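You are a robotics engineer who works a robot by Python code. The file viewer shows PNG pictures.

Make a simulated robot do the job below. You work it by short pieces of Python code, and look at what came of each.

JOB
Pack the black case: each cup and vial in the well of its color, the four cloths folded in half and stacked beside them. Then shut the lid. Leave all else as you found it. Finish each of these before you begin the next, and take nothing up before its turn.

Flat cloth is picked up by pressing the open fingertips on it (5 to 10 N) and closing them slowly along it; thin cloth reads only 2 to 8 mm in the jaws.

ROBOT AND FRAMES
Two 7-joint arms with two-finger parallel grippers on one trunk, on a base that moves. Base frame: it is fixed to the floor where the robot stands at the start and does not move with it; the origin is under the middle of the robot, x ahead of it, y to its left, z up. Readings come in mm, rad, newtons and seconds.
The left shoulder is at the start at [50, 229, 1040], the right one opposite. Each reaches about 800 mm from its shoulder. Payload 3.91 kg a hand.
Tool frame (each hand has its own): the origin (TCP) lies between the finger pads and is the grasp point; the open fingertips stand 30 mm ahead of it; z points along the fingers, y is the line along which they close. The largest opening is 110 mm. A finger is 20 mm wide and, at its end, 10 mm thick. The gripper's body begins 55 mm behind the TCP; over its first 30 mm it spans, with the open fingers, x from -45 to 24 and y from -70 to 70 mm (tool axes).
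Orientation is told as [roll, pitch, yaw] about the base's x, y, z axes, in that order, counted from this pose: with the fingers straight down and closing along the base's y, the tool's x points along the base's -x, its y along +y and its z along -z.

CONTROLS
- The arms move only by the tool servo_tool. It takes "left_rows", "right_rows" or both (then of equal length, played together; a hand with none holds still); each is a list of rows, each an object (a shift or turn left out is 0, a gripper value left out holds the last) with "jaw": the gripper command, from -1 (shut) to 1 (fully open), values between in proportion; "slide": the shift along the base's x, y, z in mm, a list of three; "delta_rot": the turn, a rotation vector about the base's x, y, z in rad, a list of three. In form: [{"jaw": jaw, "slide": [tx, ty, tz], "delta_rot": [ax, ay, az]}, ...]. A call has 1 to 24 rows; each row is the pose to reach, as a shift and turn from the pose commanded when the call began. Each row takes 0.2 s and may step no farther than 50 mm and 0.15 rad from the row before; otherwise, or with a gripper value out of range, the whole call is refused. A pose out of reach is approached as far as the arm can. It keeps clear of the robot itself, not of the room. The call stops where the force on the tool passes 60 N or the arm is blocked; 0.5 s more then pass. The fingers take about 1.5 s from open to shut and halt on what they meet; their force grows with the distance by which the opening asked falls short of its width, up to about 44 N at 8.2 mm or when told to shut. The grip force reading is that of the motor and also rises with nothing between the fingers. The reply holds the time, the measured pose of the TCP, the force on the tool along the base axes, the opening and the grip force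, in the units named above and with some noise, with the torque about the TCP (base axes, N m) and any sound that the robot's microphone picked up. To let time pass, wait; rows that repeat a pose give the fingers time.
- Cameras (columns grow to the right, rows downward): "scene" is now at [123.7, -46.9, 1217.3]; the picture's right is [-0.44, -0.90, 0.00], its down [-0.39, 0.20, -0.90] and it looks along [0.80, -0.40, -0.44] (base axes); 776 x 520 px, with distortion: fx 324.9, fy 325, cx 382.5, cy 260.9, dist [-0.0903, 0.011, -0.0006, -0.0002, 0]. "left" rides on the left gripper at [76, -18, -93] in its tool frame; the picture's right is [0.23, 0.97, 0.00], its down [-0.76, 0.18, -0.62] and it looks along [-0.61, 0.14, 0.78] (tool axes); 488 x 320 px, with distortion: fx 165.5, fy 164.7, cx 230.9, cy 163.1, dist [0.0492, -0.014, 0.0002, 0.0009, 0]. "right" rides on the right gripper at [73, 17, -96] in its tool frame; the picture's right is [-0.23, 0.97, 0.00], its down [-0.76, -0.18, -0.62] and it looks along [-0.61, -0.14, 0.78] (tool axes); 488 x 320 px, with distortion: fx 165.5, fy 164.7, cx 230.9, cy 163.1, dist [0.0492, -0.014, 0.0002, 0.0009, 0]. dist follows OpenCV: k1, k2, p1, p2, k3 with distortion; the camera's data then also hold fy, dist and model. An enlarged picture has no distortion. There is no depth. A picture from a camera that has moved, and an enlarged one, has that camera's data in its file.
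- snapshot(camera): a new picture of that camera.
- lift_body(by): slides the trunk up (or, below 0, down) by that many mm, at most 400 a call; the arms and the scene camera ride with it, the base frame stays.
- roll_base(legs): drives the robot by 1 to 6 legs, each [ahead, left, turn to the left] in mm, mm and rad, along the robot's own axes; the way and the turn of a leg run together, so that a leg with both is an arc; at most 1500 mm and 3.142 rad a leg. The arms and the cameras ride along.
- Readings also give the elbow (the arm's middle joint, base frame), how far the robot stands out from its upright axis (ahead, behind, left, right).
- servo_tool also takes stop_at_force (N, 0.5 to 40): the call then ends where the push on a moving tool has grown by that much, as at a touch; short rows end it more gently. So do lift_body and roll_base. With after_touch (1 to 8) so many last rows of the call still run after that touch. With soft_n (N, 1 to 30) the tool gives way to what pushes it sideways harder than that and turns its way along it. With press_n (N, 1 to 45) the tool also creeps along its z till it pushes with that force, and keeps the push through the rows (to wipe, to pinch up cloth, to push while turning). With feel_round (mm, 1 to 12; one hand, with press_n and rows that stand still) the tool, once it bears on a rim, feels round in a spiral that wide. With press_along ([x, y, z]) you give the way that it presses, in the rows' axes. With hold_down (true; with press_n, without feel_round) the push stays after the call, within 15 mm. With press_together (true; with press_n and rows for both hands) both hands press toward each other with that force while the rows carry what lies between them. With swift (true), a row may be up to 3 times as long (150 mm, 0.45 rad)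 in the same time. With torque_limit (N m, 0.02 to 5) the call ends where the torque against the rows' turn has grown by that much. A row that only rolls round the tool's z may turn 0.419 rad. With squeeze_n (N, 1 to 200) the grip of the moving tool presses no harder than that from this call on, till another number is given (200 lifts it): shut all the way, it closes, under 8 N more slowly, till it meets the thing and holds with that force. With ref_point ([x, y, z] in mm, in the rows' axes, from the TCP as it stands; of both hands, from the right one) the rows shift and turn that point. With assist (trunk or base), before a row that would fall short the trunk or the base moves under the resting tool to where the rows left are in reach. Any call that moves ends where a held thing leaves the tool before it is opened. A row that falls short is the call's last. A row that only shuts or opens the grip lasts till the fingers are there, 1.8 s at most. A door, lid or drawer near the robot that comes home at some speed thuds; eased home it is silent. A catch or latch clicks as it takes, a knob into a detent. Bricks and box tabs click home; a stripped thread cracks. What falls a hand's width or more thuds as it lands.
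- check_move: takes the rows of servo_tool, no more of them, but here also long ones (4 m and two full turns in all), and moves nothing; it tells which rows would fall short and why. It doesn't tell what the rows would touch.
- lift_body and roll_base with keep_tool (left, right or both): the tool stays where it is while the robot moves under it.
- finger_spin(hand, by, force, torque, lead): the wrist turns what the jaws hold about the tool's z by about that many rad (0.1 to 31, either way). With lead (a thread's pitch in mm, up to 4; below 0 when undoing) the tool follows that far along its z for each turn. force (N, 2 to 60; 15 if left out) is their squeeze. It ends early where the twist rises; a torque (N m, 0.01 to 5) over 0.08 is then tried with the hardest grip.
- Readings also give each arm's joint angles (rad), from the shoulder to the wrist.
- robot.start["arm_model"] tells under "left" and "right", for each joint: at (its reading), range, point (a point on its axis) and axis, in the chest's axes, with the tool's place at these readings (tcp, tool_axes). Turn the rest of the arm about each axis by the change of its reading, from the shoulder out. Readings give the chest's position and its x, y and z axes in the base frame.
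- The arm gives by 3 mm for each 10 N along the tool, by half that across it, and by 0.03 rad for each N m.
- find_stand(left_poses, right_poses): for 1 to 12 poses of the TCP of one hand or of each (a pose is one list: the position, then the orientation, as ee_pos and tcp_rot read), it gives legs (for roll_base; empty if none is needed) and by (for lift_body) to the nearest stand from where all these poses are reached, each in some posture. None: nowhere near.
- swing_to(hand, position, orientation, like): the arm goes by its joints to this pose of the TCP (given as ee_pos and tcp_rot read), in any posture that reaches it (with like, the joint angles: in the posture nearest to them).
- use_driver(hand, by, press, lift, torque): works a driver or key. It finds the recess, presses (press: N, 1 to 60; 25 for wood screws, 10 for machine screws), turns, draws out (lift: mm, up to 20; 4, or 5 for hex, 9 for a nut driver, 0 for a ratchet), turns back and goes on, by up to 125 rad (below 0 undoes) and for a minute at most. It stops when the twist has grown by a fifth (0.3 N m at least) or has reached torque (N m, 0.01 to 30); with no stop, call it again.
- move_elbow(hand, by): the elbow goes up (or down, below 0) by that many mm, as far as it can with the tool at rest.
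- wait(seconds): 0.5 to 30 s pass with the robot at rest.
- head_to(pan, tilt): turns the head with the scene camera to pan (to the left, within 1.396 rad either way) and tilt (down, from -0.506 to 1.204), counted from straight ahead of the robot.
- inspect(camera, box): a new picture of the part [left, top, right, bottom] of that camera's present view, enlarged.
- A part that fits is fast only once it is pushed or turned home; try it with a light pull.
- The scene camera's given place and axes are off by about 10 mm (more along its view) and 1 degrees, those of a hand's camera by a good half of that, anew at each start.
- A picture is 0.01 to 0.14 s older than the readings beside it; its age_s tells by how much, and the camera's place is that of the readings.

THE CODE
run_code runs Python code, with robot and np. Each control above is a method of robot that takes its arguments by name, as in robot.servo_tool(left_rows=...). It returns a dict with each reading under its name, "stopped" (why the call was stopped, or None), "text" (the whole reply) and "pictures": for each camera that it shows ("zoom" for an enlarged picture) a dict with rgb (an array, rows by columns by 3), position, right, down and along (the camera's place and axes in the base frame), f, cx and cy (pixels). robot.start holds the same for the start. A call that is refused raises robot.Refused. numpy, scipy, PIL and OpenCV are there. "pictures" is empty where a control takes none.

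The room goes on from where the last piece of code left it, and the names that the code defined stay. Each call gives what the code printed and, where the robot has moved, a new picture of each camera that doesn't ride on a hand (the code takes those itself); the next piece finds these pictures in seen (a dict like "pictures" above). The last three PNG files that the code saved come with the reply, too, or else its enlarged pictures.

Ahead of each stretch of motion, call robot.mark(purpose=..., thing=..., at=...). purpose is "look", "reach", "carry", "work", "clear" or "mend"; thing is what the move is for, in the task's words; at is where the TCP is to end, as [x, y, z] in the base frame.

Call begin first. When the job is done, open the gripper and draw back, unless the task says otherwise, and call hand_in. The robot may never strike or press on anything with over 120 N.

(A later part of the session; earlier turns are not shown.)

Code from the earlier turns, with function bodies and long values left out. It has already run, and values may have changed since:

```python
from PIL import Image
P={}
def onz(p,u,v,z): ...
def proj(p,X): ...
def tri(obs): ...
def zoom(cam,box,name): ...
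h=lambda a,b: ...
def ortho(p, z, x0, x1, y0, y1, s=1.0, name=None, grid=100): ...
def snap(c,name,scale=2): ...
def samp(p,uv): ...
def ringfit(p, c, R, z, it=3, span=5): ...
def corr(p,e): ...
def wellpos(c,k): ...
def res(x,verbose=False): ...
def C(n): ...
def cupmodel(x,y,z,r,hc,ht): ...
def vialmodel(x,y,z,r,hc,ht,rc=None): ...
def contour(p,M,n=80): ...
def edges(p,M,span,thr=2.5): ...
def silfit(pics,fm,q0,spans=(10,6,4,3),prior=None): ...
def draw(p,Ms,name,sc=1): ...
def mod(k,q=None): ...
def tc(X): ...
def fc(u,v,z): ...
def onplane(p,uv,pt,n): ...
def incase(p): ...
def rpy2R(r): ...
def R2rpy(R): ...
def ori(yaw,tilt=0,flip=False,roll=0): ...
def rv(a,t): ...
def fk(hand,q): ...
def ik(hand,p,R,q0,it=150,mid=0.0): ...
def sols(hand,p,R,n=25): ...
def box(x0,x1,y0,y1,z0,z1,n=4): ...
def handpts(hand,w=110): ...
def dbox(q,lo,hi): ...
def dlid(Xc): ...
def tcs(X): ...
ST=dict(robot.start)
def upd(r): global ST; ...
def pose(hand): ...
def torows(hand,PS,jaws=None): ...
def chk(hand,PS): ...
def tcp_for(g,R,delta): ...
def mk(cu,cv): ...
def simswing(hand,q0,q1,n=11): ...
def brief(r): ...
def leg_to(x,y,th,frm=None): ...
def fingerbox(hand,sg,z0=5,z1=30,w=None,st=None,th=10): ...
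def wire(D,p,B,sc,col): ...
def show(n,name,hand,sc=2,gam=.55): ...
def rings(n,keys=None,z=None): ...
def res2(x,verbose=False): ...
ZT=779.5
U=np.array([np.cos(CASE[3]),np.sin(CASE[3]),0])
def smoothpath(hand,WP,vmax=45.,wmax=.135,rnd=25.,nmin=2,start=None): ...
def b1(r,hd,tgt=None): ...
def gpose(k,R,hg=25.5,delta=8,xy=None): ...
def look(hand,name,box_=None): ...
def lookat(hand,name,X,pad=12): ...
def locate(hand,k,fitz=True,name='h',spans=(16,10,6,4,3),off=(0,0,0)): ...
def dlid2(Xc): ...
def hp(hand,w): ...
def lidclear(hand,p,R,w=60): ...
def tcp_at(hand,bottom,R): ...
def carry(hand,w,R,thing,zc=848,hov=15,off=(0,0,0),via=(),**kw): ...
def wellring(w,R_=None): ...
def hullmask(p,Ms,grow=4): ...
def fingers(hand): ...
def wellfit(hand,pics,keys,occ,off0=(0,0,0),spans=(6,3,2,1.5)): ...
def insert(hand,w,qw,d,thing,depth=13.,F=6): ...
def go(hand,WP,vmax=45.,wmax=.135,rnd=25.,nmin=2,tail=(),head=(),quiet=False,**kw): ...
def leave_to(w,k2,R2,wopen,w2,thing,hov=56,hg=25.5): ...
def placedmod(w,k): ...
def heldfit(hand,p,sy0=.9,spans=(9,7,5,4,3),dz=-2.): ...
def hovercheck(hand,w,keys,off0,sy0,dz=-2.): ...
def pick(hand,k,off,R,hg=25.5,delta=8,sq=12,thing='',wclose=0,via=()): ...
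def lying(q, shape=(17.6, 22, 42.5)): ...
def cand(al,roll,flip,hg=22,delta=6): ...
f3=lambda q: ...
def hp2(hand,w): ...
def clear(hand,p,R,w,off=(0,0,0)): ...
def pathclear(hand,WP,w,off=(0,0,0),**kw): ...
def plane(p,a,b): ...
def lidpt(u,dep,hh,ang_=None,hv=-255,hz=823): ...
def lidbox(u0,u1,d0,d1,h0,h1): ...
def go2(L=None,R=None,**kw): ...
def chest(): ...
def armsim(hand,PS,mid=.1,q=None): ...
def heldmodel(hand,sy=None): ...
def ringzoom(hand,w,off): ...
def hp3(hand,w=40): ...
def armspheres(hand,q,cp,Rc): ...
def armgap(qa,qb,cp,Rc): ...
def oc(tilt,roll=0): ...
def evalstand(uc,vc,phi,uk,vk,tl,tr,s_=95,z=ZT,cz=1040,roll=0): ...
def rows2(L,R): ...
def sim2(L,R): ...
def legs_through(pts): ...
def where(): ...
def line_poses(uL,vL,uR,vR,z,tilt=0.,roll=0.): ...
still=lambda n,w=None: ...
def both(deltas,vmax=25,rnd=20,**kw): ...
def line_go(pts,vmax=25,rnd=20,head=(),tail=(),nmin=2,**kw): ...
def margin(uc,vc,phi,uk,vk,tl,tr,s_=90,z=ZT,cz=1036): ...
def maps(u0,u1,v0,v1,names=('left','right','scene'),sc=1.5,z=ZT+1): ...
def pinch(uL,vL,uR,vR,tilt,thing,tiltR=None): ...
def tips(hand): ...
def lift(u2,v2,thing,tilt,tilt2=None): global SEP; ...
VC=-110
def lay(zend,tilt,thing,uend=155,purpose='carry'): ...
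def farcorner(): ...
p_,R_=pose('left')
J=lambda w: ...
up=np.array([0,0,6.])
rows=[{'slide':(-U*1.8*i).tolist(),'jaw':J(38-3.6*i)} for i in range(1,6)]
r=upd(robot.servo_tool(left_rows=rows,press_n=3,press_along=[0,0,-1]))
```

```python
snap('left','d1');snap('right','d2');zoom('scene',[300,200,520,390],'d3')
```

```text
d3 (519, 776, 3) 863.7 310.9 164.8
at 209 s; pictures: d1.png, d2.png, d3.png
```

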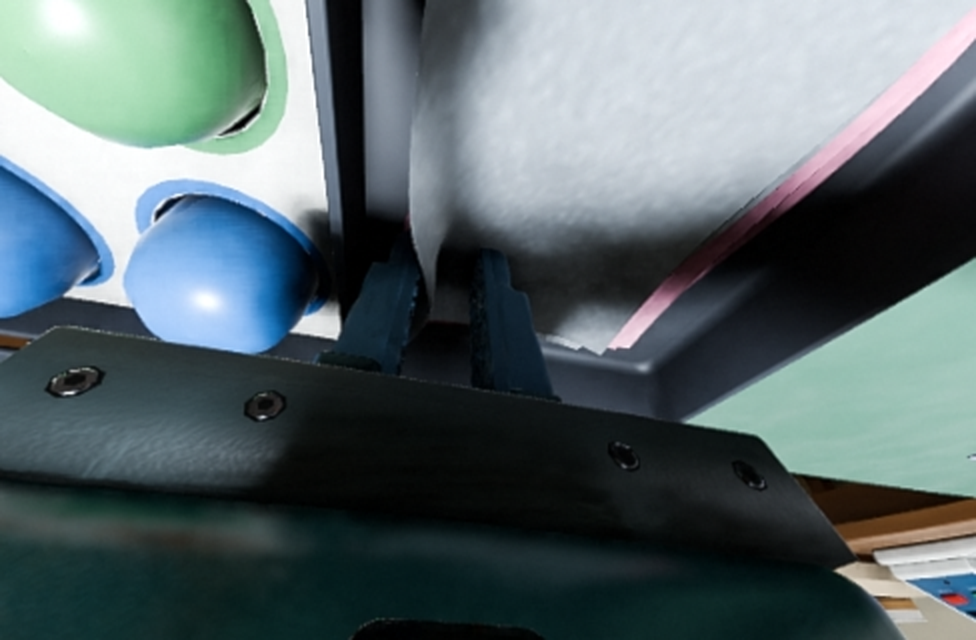

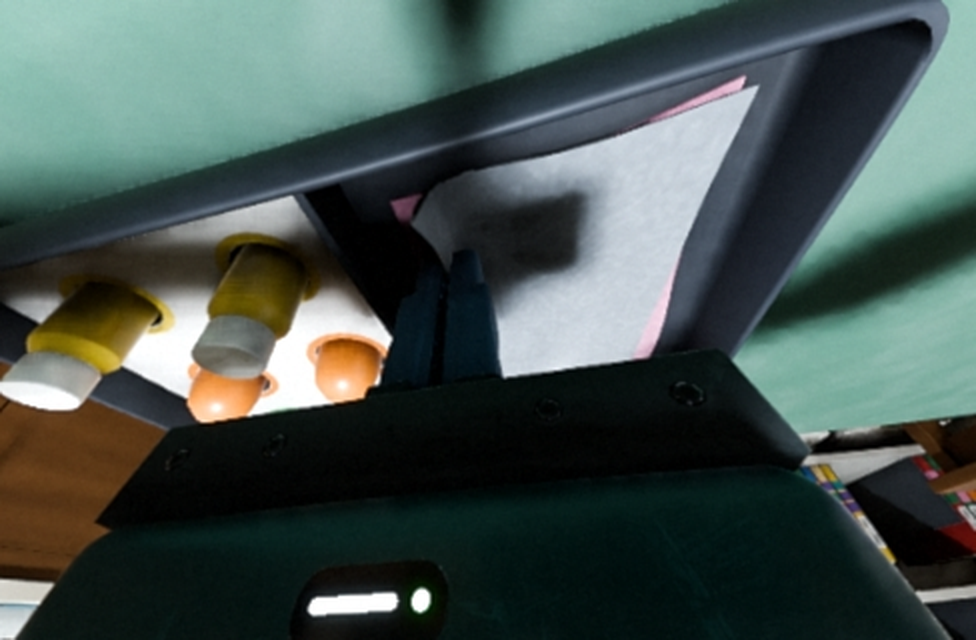

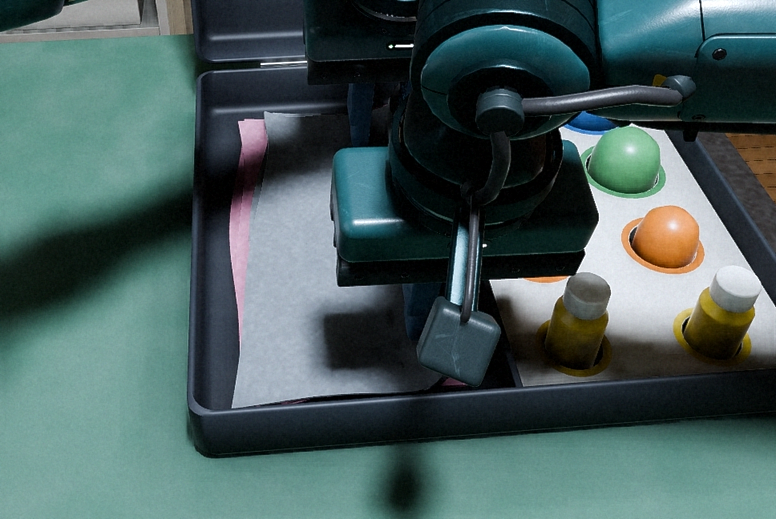

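```python
def LP(u,vc,z,t,sep=180): return line_poses(u,vc-sep/2,u,vc+sep/2,z,t)
pl,Rl_=pose('left');pr,Rr2=pose('right')
a1=LP(156,VC,838,12);a2=LP(185,VC,882,4);a3=LP(267,VC,900,6)
Lw=dict(WP=[(*a1[0],20),(*a2[0],44),(*a3[0],44)],vmax=26,rnd=15,head=[20],nmin=9)
Rw=dict(WP=[(*a1[1],16),(*a2[1],44),(*a3[1],44)],vmax=26,rnd=15,head=[16],nmin=9)
sim2(Lw,Rw)
robot.mark(purpose='clear',thing='grey cloth',at=a3[0][0].tolist())
go2(Lw,Rw)
snap('left','d1');snap('right','d2');zoom('scene',[300,200,520,390],'d3')
```

```text
10 rows; gap [30, 30, 30, 31, 33, 35, 36, 36, 35, 35] ik 0.0 0.0 forearm-lid 124.0 301.0
t 211.3 left [822.3, -94.1, 929.7] err [-1.02  0.33 -1.18] F [-0.3, 0.3, 0.4] w 44.2 0.0 q [ 1.78  0.33 -1.68  1.09 -1.46  1.56 -2.21] stop None ["left joints allow a turn about the tool's z of: [0.698, -5.236]", "right joints allow a turn about the tool's z of: [4.887, -1.047]", 'stops so far: 1']
t 211.3 right [797.3, 83.3, 930.6] err [ 0.25 -0.34 -0.28] F [0.0, 0.8, -0.2] w 44.2 0.1 q [ 1.76 -0.01 -1.51  1.47 -1.49  1.62 -1.83] stop None ["left joints allow a turn about the tool's z of: [0.698, -5.236]", "right joints allow a turn about the tool's z of: [4.887, -1.047]", 'stops so far: 1']
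d3 (519, 776, 3) 863.7 310.9 164.8
at 211 s; pictures: scene, d1.png, d2.png, d3.png
```

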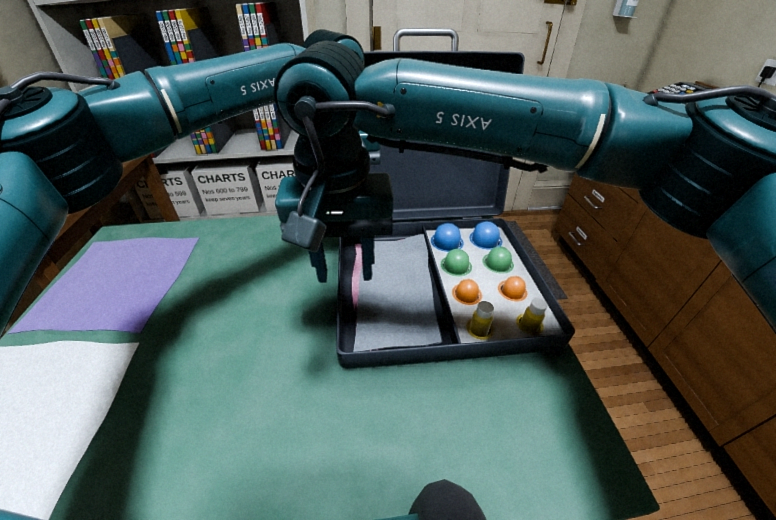

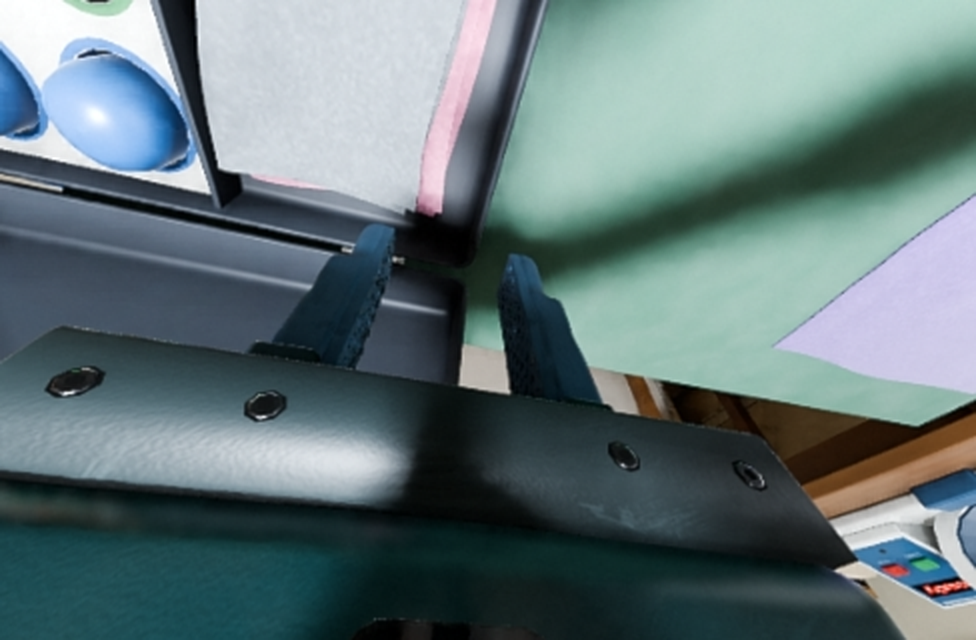

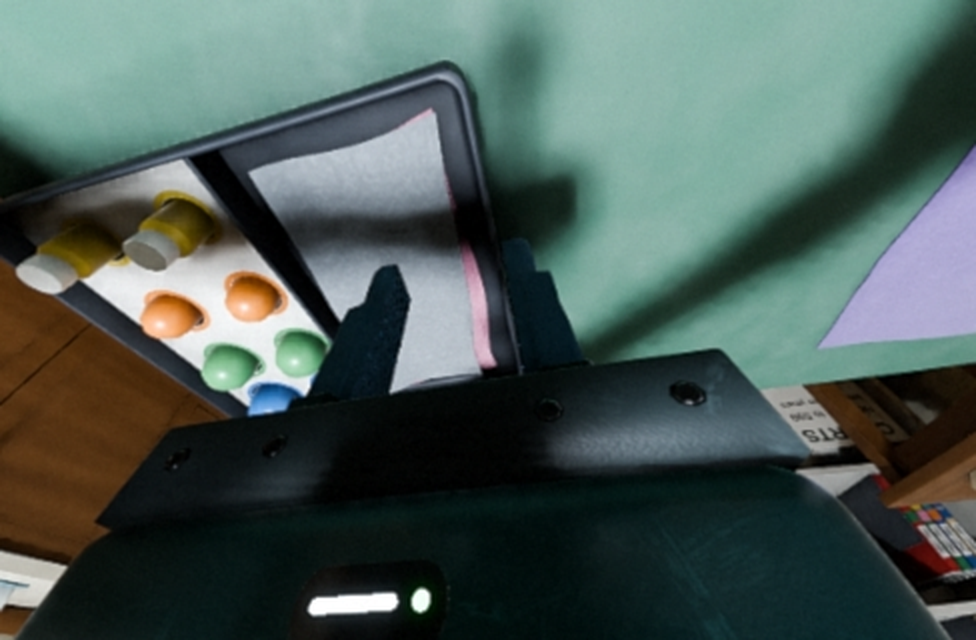

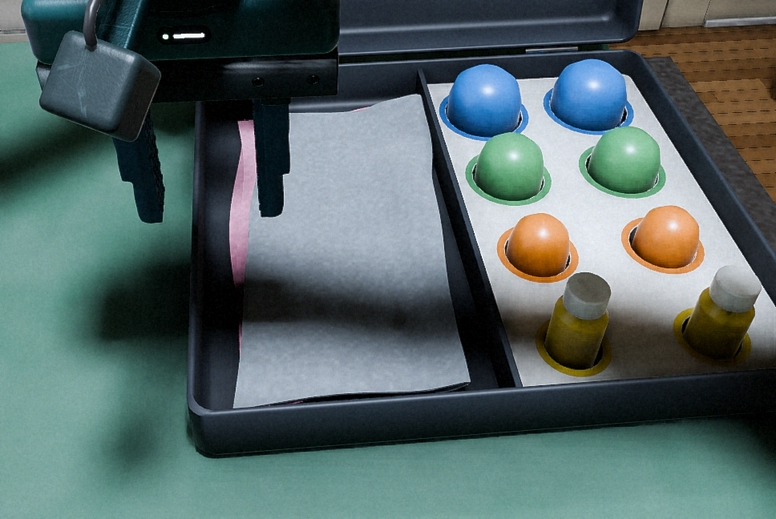

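```python
zoom('scene',[400,220,460,265],'d3')
p=look('left','h',[70,30,170,120]);Image.fromarray(p['rgb']).resize((888,800),Image.LANCZOS).save('d1.png')
maps(100,300,-270,50,sc=2,z=789)
```

```text
d3 (519, 776, 3) 3724.3 -159.9 471.8
at 211 s; pictures: d3.png, d1.png, o1.png
```

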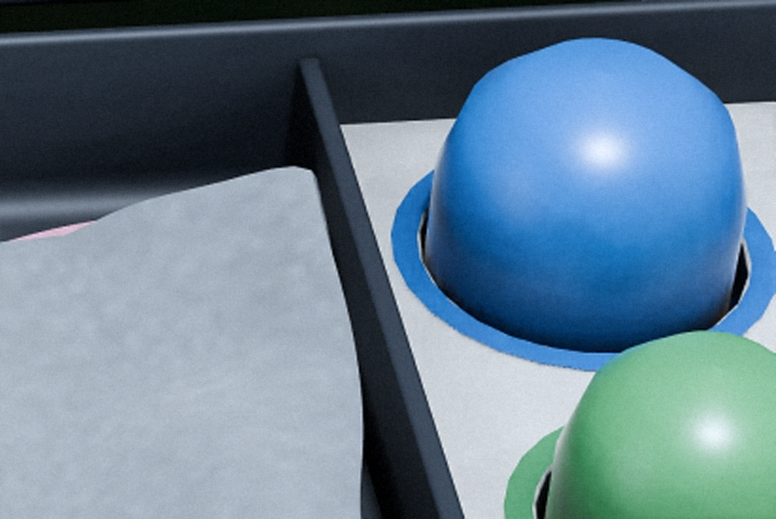

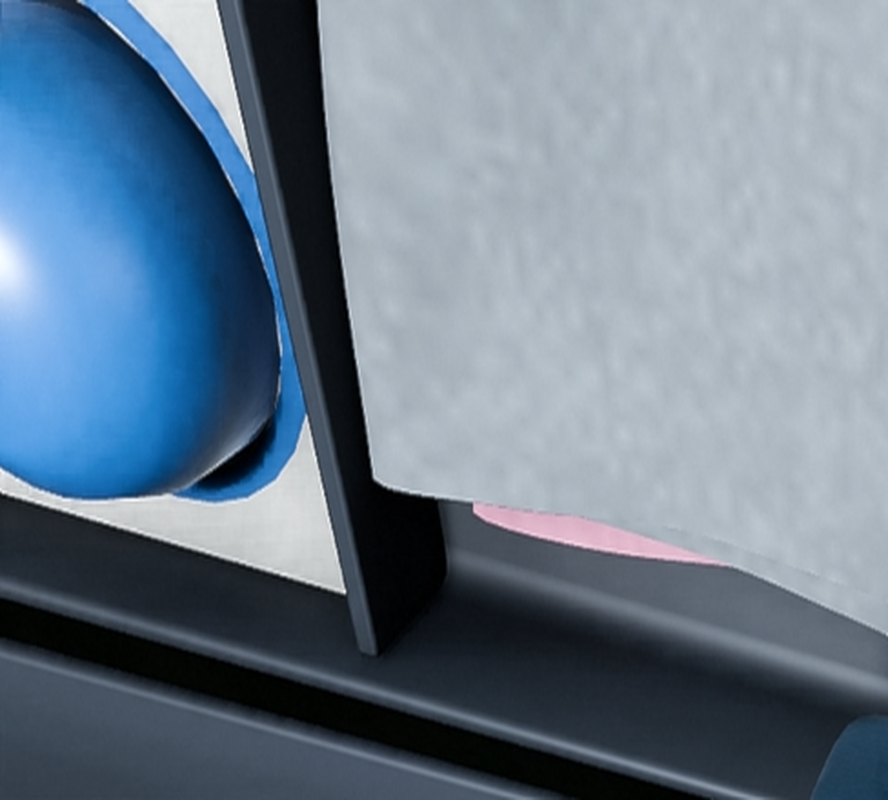

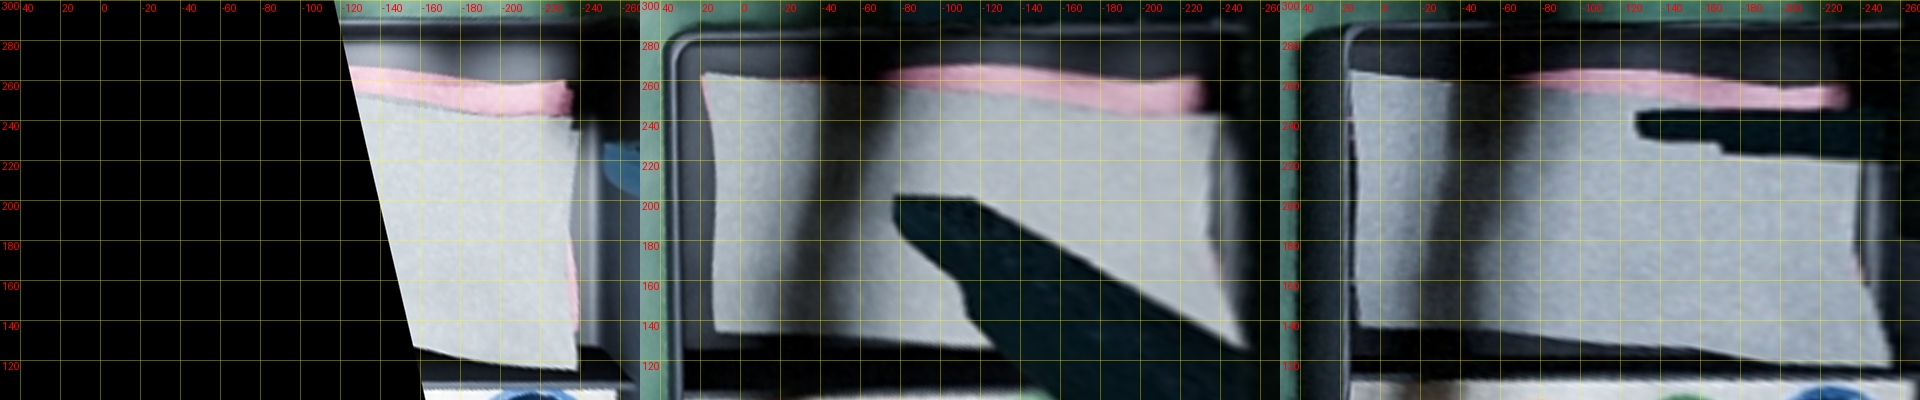

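```python
print(list(P.keys()))
print({k:v for k,v in ST.items() if 'elbow' in k or 'stands' in k})
print(tc(ST['left_elbow']) if 'left_elbow' in ST else None)
Image.fromarray(robot.start['pictures']['scene']['rgb']).save('d1.png')
evalstand(625,562,-10,722,96,0,0,90)
evalstand(625,575,-10,722,96,0,0,90)
evalstand(625,590,-10,722,96,0,0,90)
evalstand(625,600,-10,722,96,0,0,90)
```

```text
['scene', 'left', 'right', 'z1', 'z2', 'z3', 'z4', 'z5', 'z6', 's1', 'a1', 'a2', 'a3', 's2', 'b1', 'b2', 'c1', 'r1', 'r1z', 'r1y', 'l2', 'r2', 'f1', 'f2', 'f3', 'f4', 'f5', 'l2z', 's3z', 's3c', 'l2c', 'r2c', 'h', 'd2', 'hw', 'sz', 'd1', 'm1', 'm2', 'sf', 'r5', 'hg', 'hy', 'ho', 'hyn', 'hon', 'hyf', 'hof', 'hk', 'cl', 's5', 'l6', 'r6', 's6', 's6z', 'd3', 's7', 'l8', 'r8', 's9', 'm_left', 'm_right', 'm_scene', 'l9']
{'left_elbow': [1018.0, 151.0, 1097.1], 'right_elbow': [500.0, 154.1, 1093.9], 'stands out': [630.0, 300.0, 380.0, 300.0]}
[ 495.41   17.53 1097.1 ]
(625, 562, -10, 722, 96, 0, 0) gap 36 L 0 [ 1.67  0.61 -1.86  1.45 -1.46  1.36 -2.16] R 0 [ 1.66 -0.25 -1.79  1.38 -1.43  1.35 -1.71]
(625, 575, -10, 722, 96, 0, 0) gap 36 L 0 [ 1.66  0.59 -1.85  1.38 -1.45  1.36 -2.2 ] R 0 [ 1.65 -0.26 -1.79  1.33 -1.44  1.36 -1.75]
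(625, 590, -10, 722, 96, 0, 0) gap 36 L 0 [ 1.65  0.55 -1.84  1.29 -1.44  1.37 -2.25] R 0 [ 1.64 -0.27 -1.78  1.26 -1.44  1.38 -1.81]
(625, 600, -10, 722, 96, 0, 0) gap 36 L 0 [ 1.64  0.53 -1.83  1.23 -1.44  1.38 -2.28] R 0 [ 1.63 -0.28 -1.77  1.21 -1.44  1.39 -1.84]
at 211 s; pictures: d1.png
```

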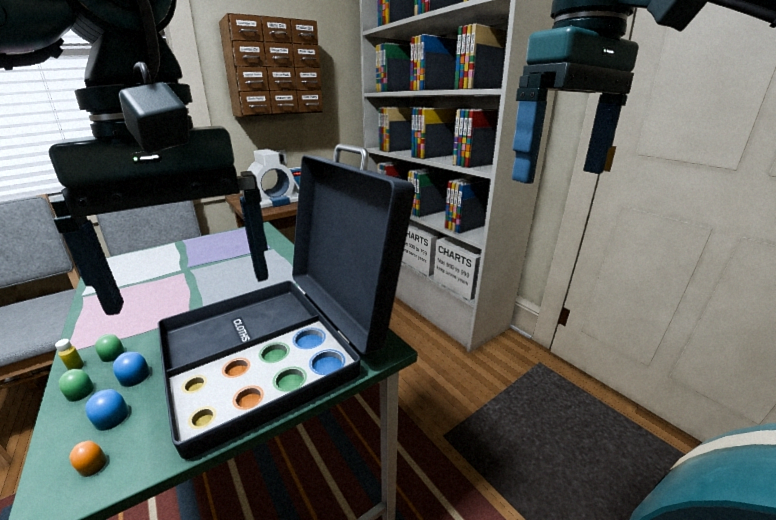

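```python
robot.mark(purpose='reach',thing='white cloth',at=fc(643,-41,930).tolist())
r=upd(robot.roll_base(legs=legs_through([(627,566,-100)])));print(r['stopped'],r['clock']);where()
maps(560,890,-80,260,sc=1.5)
```

```text
None 215.0
base [635.01 569.87] -100.2 chest [ 636.28  570.29 1035.7 ] -100.1 L [651.98 -35.99 929.7 ] R [653.17 143.46 930.5 ]
at 215 s; pictures: scene, o1.png
```

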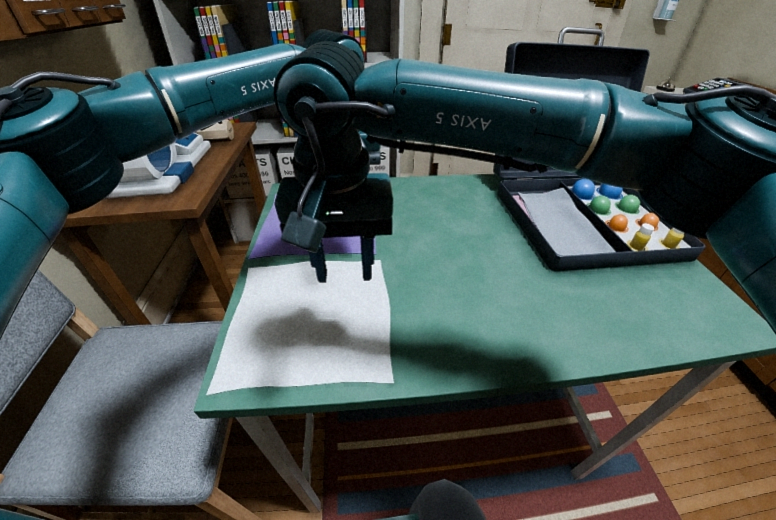

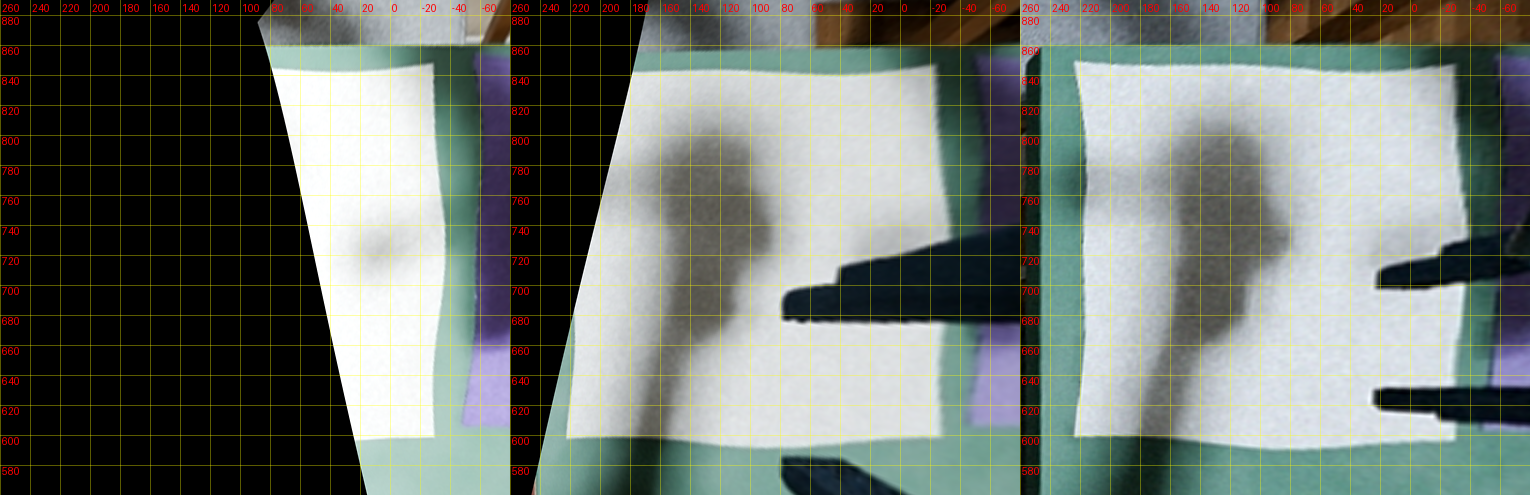

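```python
def pinch(uL,vL,uR,vR,tilt,thing,tiltR=None):
    (pL,RL),_=line_poses(uL,vL,uR,vR,ZT+5,tilt);_,(pR,RR)=line_poses(uL,vL,uR,vR,ZT+5,tilt if tiltR is None else tiltR)
    Lw=dict(WP=[(pL+[0,0,35],RL,44),(pL,RL,44)],vmax=28,nmin=7);Rw=dict(WP=[(pR+[0,0,35],RR,44),(pR,RR,44)],vmax=28,nmin=7)
    A_,B_=sim2(Lw,Rw);cp,Rc=chest();assert min(armgap(a[:7],b[:7],cp,Rc) for a,b in zip(A_,B_))>15
    robot.mark(purpose='reach',thing=thing,at=pL.tolist())
    go2(Lw,Rw)
    robot.mark(purpose='work',thing=thing,at=(pL-[0,0,5]).tolist())
    r=upd(robot.servo_tool(left_rows=still(4),right_rows=still(4),press_n=7,press_along=[0,0,-1]));b1(r,'left');b1(r,'right')
    assert r['left_force'][2]>3.5 and r['right_force'][2]>3.5
    cl=[{'jaw':w/55-1} for w in(39,34,29,24,19,14,7,0,0)]
    r=upd(robot.servo_tool(left_rows=cl,right_rows=cl,press_n=7,press_along=[0,0,-1]));b1(r,'left');b1(r,'right')
    snap('left','d1');snap('right','d2')
pinch(722.5,4,722.5,184,0,'white cloth')
print(tips('left'),tips('right'))
maps(560,890,-80,260,sc=1.5)
```

```text
7 rows; gap [35, 35, 36, 36, 36, 36, 36] ik 0.0 0.0 forearm-lid 475.0 559.0
t 217.5 left [1245.0, 171.1, 814.6] err [0.37 0.35 0.1 ] F [0.0, 0.4, 0.1] w 44.2 0.0 q [ 1.61  0.58 -1.74  1.39 -1.52  1.44 -2.17] stop None ["left joints allow a turn about the tool's z of: [0.698, -5.236]", "right joints allow a turn about the tool's z of: [4.712, -1.222]", 'stops so far: 1']
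t 217.5 right [1217.8, 348.2, 814.4] err [-0.57 -0.63 -0.1 ] F [0.2, 1.0, -0.2] w 44.2 0.0 q [ 1.56 -0.2  -1.66  1.38 -1.57  1.49 -1.73] stop None ["left joints allow a turn about the tool's z of: [0.698, -5.236]", "right joints allow a turn about the tool's z of: [4.712, -1.222]", 'stops so far: 1']
t 218.4 left [1245.1, 171.2, 810.6]  F [0.9, 0.9, 7.6] w 44.2 0.0 q [ 1.6   0.58 -1.74  1.38 -1.52  1.43 -2.17] stop None ["left joints allow a turn about the tool's z of: [0.698, -5.236]", "right joints allow a turn about the tool's z of: [4.712, -1.222]", 'stops so far: 1']
t 218.4 right [1217.7, 348.5, 809.8]  F [-0.6, 0.7, 8.6] w 44.2 0.3 q [ 1.55 -0.2  -1.67  1.38 -1.58  1.48 -1.73] stop None ["left joints allow a turn about the tool's z of: [0.698, -5.236]", "right joints allow a turn about the tool's z of: [4.712, -1.222]", 'stops so far: 1']
t 222.0 left [1244.7, 170.9, 810.7]  F [1.1, 0.5, 5.3] w 2.2 38.4 q [ 1.6   0.58 -1.74  1.38 -1.52  1.43 -2.16] stop None ["left joints allow a turn about the tool's z of: [0.698, -5.236]", "right joints allow a turn about the tool's z of: [4.712, -1.222]", 'stops so far: 1']
t 222.0 right [1218.5, 348.4, 809.5]  F [-0.8, 0.8, 8.3] w 2.2 43.9 q [ 1.55 -0.2  -1.67  1.38 -1.58  1.48 -1.73] stop None ["left joints allow a turn about the tool's z of: [0.698, -5.236]", "right joints allow a turn about the tool's z of: [4.712, -1.222]", 'stops so far: 1']
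[722.74   4.05 780.7 ] [722.57 183.44 779.5 ]
at 222 s; pictures: scene, d1.png, d2.png, o1.png
```

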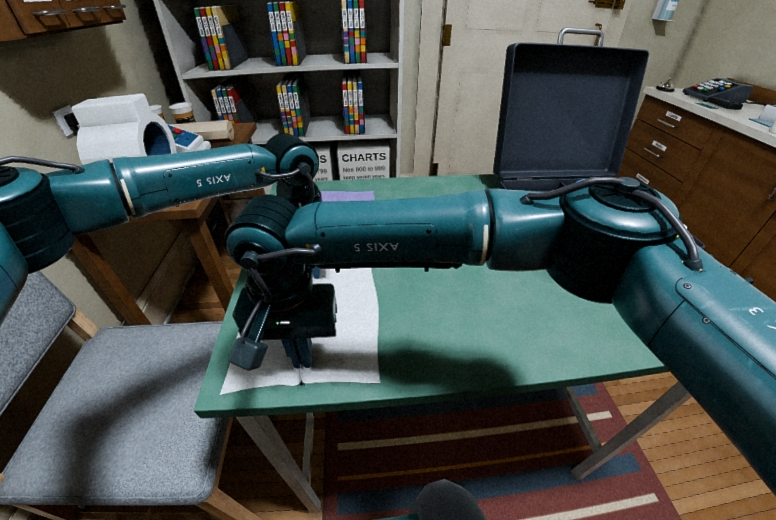

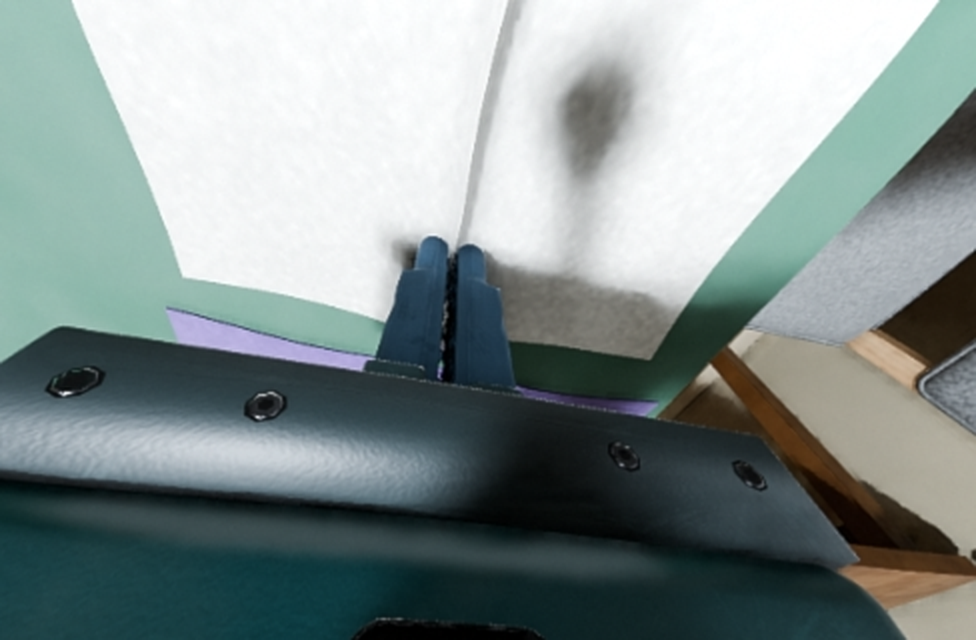

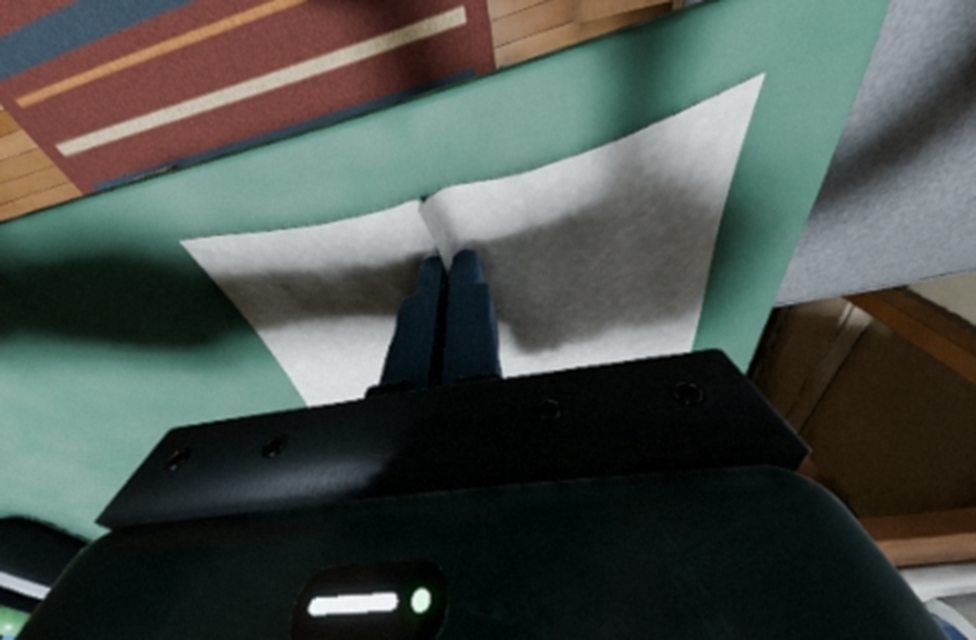

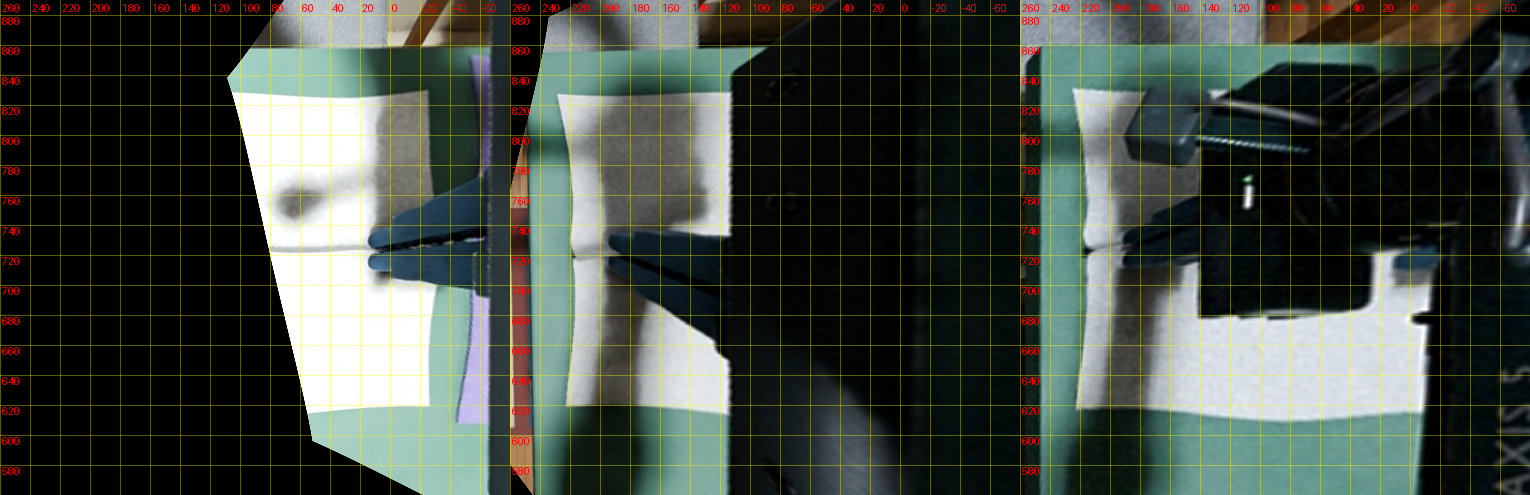

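```python
for t in (6,8,10,12):
    evalstand(245,410,-10,155,-110,t,t,90,z=802,cz=1036)
lift(702,50,'white cloth',0,8)
robot.mark(purpose='carry',thing='white cloth',at=fc(312,-200,970).tolist())
r=upd(robot.roll_base(legs=legs_through([(247,410,-100)])));print(r['stopped'],r['clock']);where();print(tips('left'),tips('right'))
snap('left','d1');snap('right','d2');zoom('scene',[220,180,520,390],'d3')
```

```text
(245, 410, -10, 155, -110, 6, 6) gap 35 L 0 [ 1.63 -0.03 -1.8   0.72 -1.44  1.4  -2.22] R 0 [ 1.78  0.3  -1.86  1.74 -1.51  1.28 -1.89]
(245, 410, -10, 155, -110, 8, 8) gap 34 L 0 [ 1.64 -0.01 -1.81  0.79 -1.47  1.37 -2.17] R 0 [ 1.79  0.3  -1.87  1.78 -1.55  1.26 -1.86]
(245, 410, -10, 155, -110, 10, 10) gap 33 L 0 [ 1.65  0.01 -1.82  0.85 -1.5   1.34 -2.13] R 0 [ 1.8   0.31 -1.88  1.81 -1.59  1.25 -1.82]
(245, 410, -10, 155, -110, 12, 12) gap 33 L 0 [ 1.66  0.03 -1.84  0.91 -1.52  1.31 -2.08] R 0 [ 1.8   0.31 -1.89  1.84 -1.63  1.23 -1.79]
sep 178.8927893462021 [722.65  93.74 780.1 ]
rows 11 sep 178.9 179.4
t 225.3 left [1230.4, 129.6, 968.4] err [ 0.32  0.69 -2.7 ] F [-0.1, 1.8, 0.2] w 2.2 38.1 q [ 1.83  0.47 -1.62  1.2  -1.48  1.62 -2.24] stop None ["left joints allow a turn about the tool's z of: [0.698, -5.236]", "right joints allow a turn about the tool's z of: [4.887, -1.047]", 'stops so far: 1']
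t 225.3 right [1203.5, 306.6, 966.7] err [-0.48  0.71 -4.4 ] F [0.7, -0.3, -0.5] w 2.2 44.2 q [ 1.82 -0.16 -1.46  1.31 -1.48  1.67 -1.84] stop None ["left joints allow a turn about the tool's z of: [0.698, -5.236]", "right joints allow a turn about the tool's z of: [4.887, -1.047]", 'stops so far: 1']
None 229.1
base [249.44 407.2 ] -100.1 chest [ 248.19  408.29 1035.4 ] -100.1 L [ 313.37 -196.9   968.1 ] R [312.74 -18.2  966.5 ]
[ 313.08 -201.09  938.39] [312.66 -22.11 936.76]
d3 (519, 776, 3) 776.4 420.0 198.6
at 230 s; pictures: scene, d1.png, d2.png, d3.png
```

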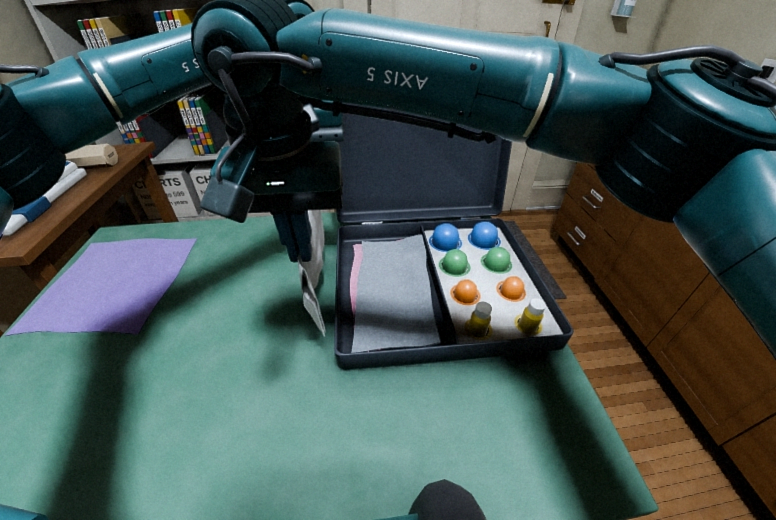

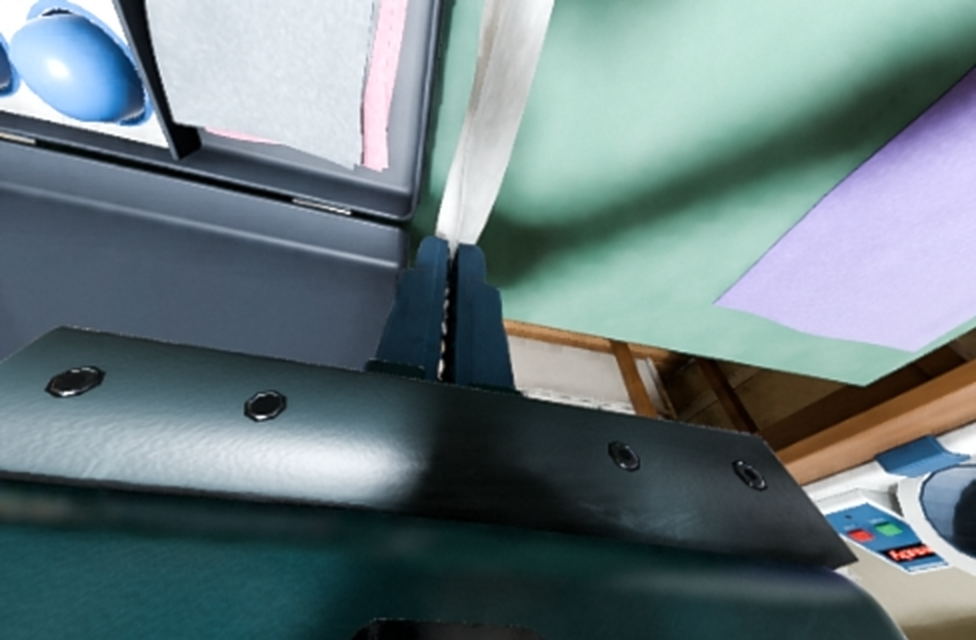

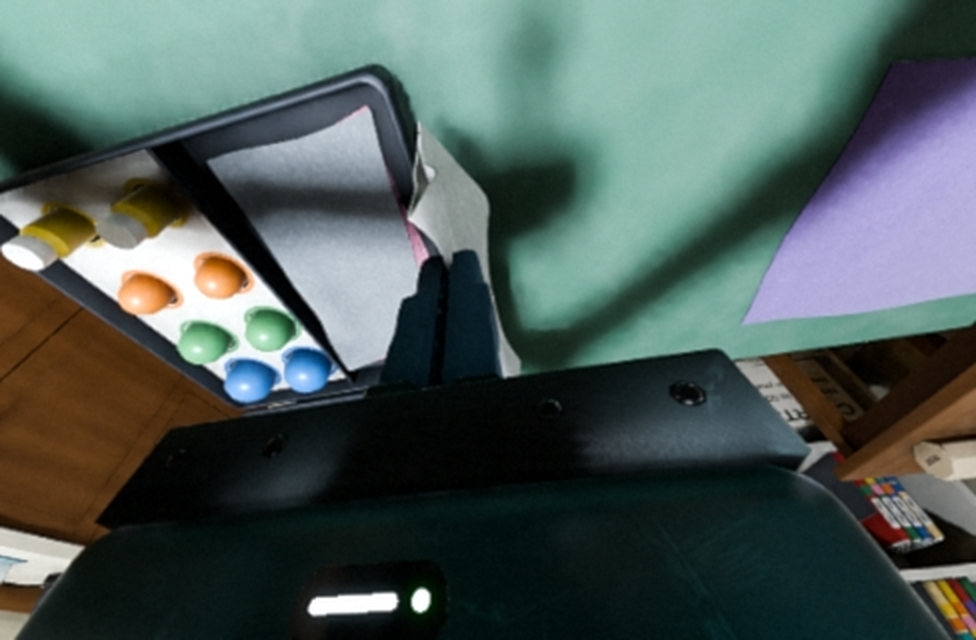

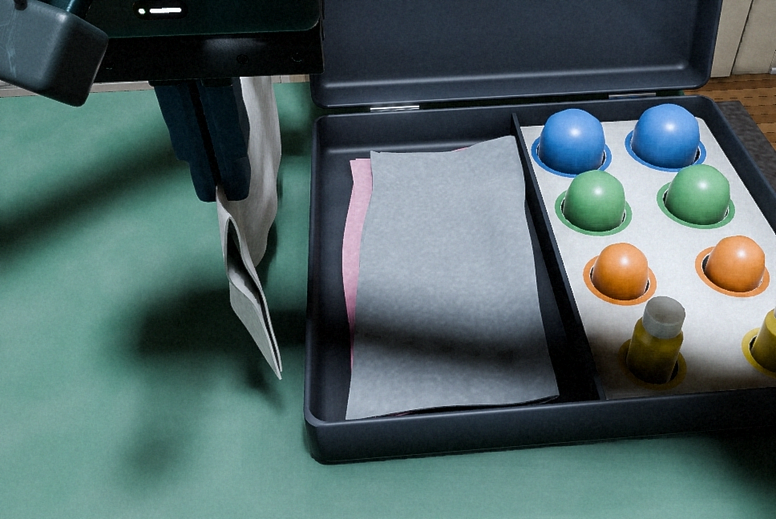

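```python
zoom('scene',[260,200,420,350],'d3')
maps(100,330,-280,60,sc=1.8,z=820)
```

```text
d3 (519, 776, 3) 1104.8 536.1 210.2
at 230 s; pictures: d3.png, o1.png
```

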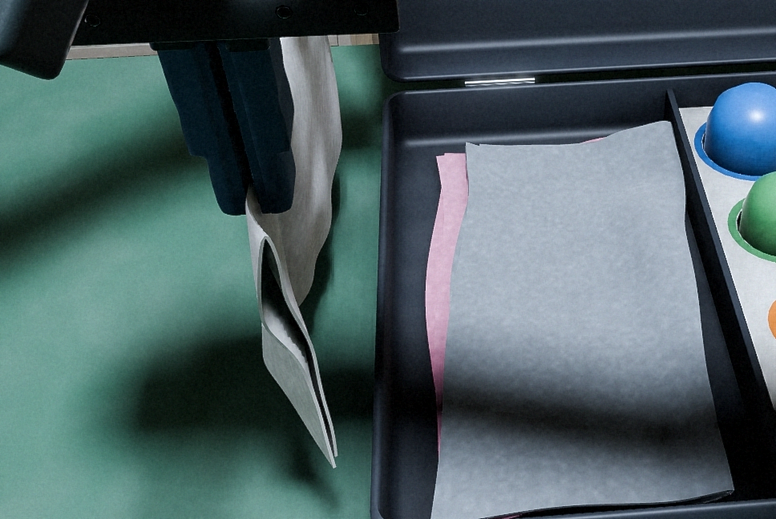

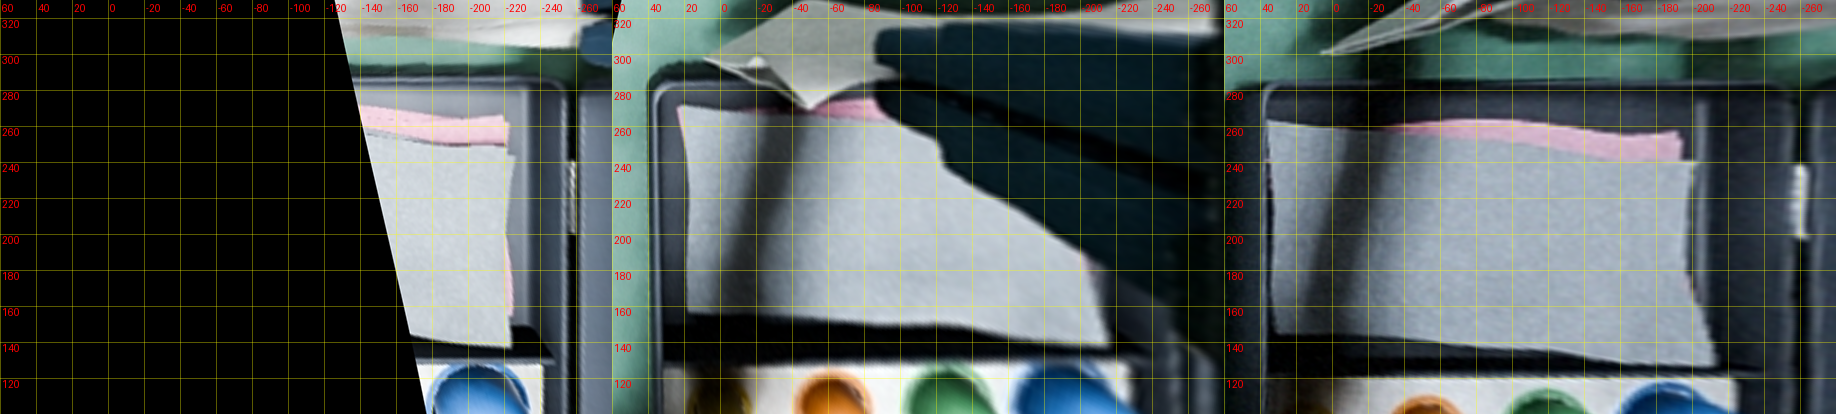

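```python
r=lay(803,8,'white cloth');print(tips('left'),tips('right'))
```

```text
rows 19 sep 178.9 179.0
t 234.1 left [711.8, -108.9, 834.0] err [-0.49  0.3  -0.1 ] F [0.0, 1.1, 0.5] w 2.2 38.1 q [ 1.59  0.   -1.69  0.8  -1.59  1.43 -2.15] stop None ["left joints allow a turn about the tool's z of: [0.698, -5.061]", "right joints allow a turn about the tool's z of: [4.887, -1.047]", 'stops so far: 1']
t 234.1 right [686.0, 67.8, 834.2] err [-0.18  0.02  0.1 ] F [0.3, 0.4, -0.4] w 2.2 44.0 q [ 1.61  0.34 -1.66  1.78 -1.68  1.45 -1.87] stop None ["left joints allow a turn about the tool's z of: [0.698, -5.061]", "right joints allow a turn about the tool's z of: [4.887, -1.047]", 'stops so far: 1']
d3 (519, 776, 3) 863.7 310.9 164.8
[ 154.66 -199.18  804.31] [154.76 -20.46 804.49]
at 234 s; pictures: scene, d1.png, d2.png, d3.png
```

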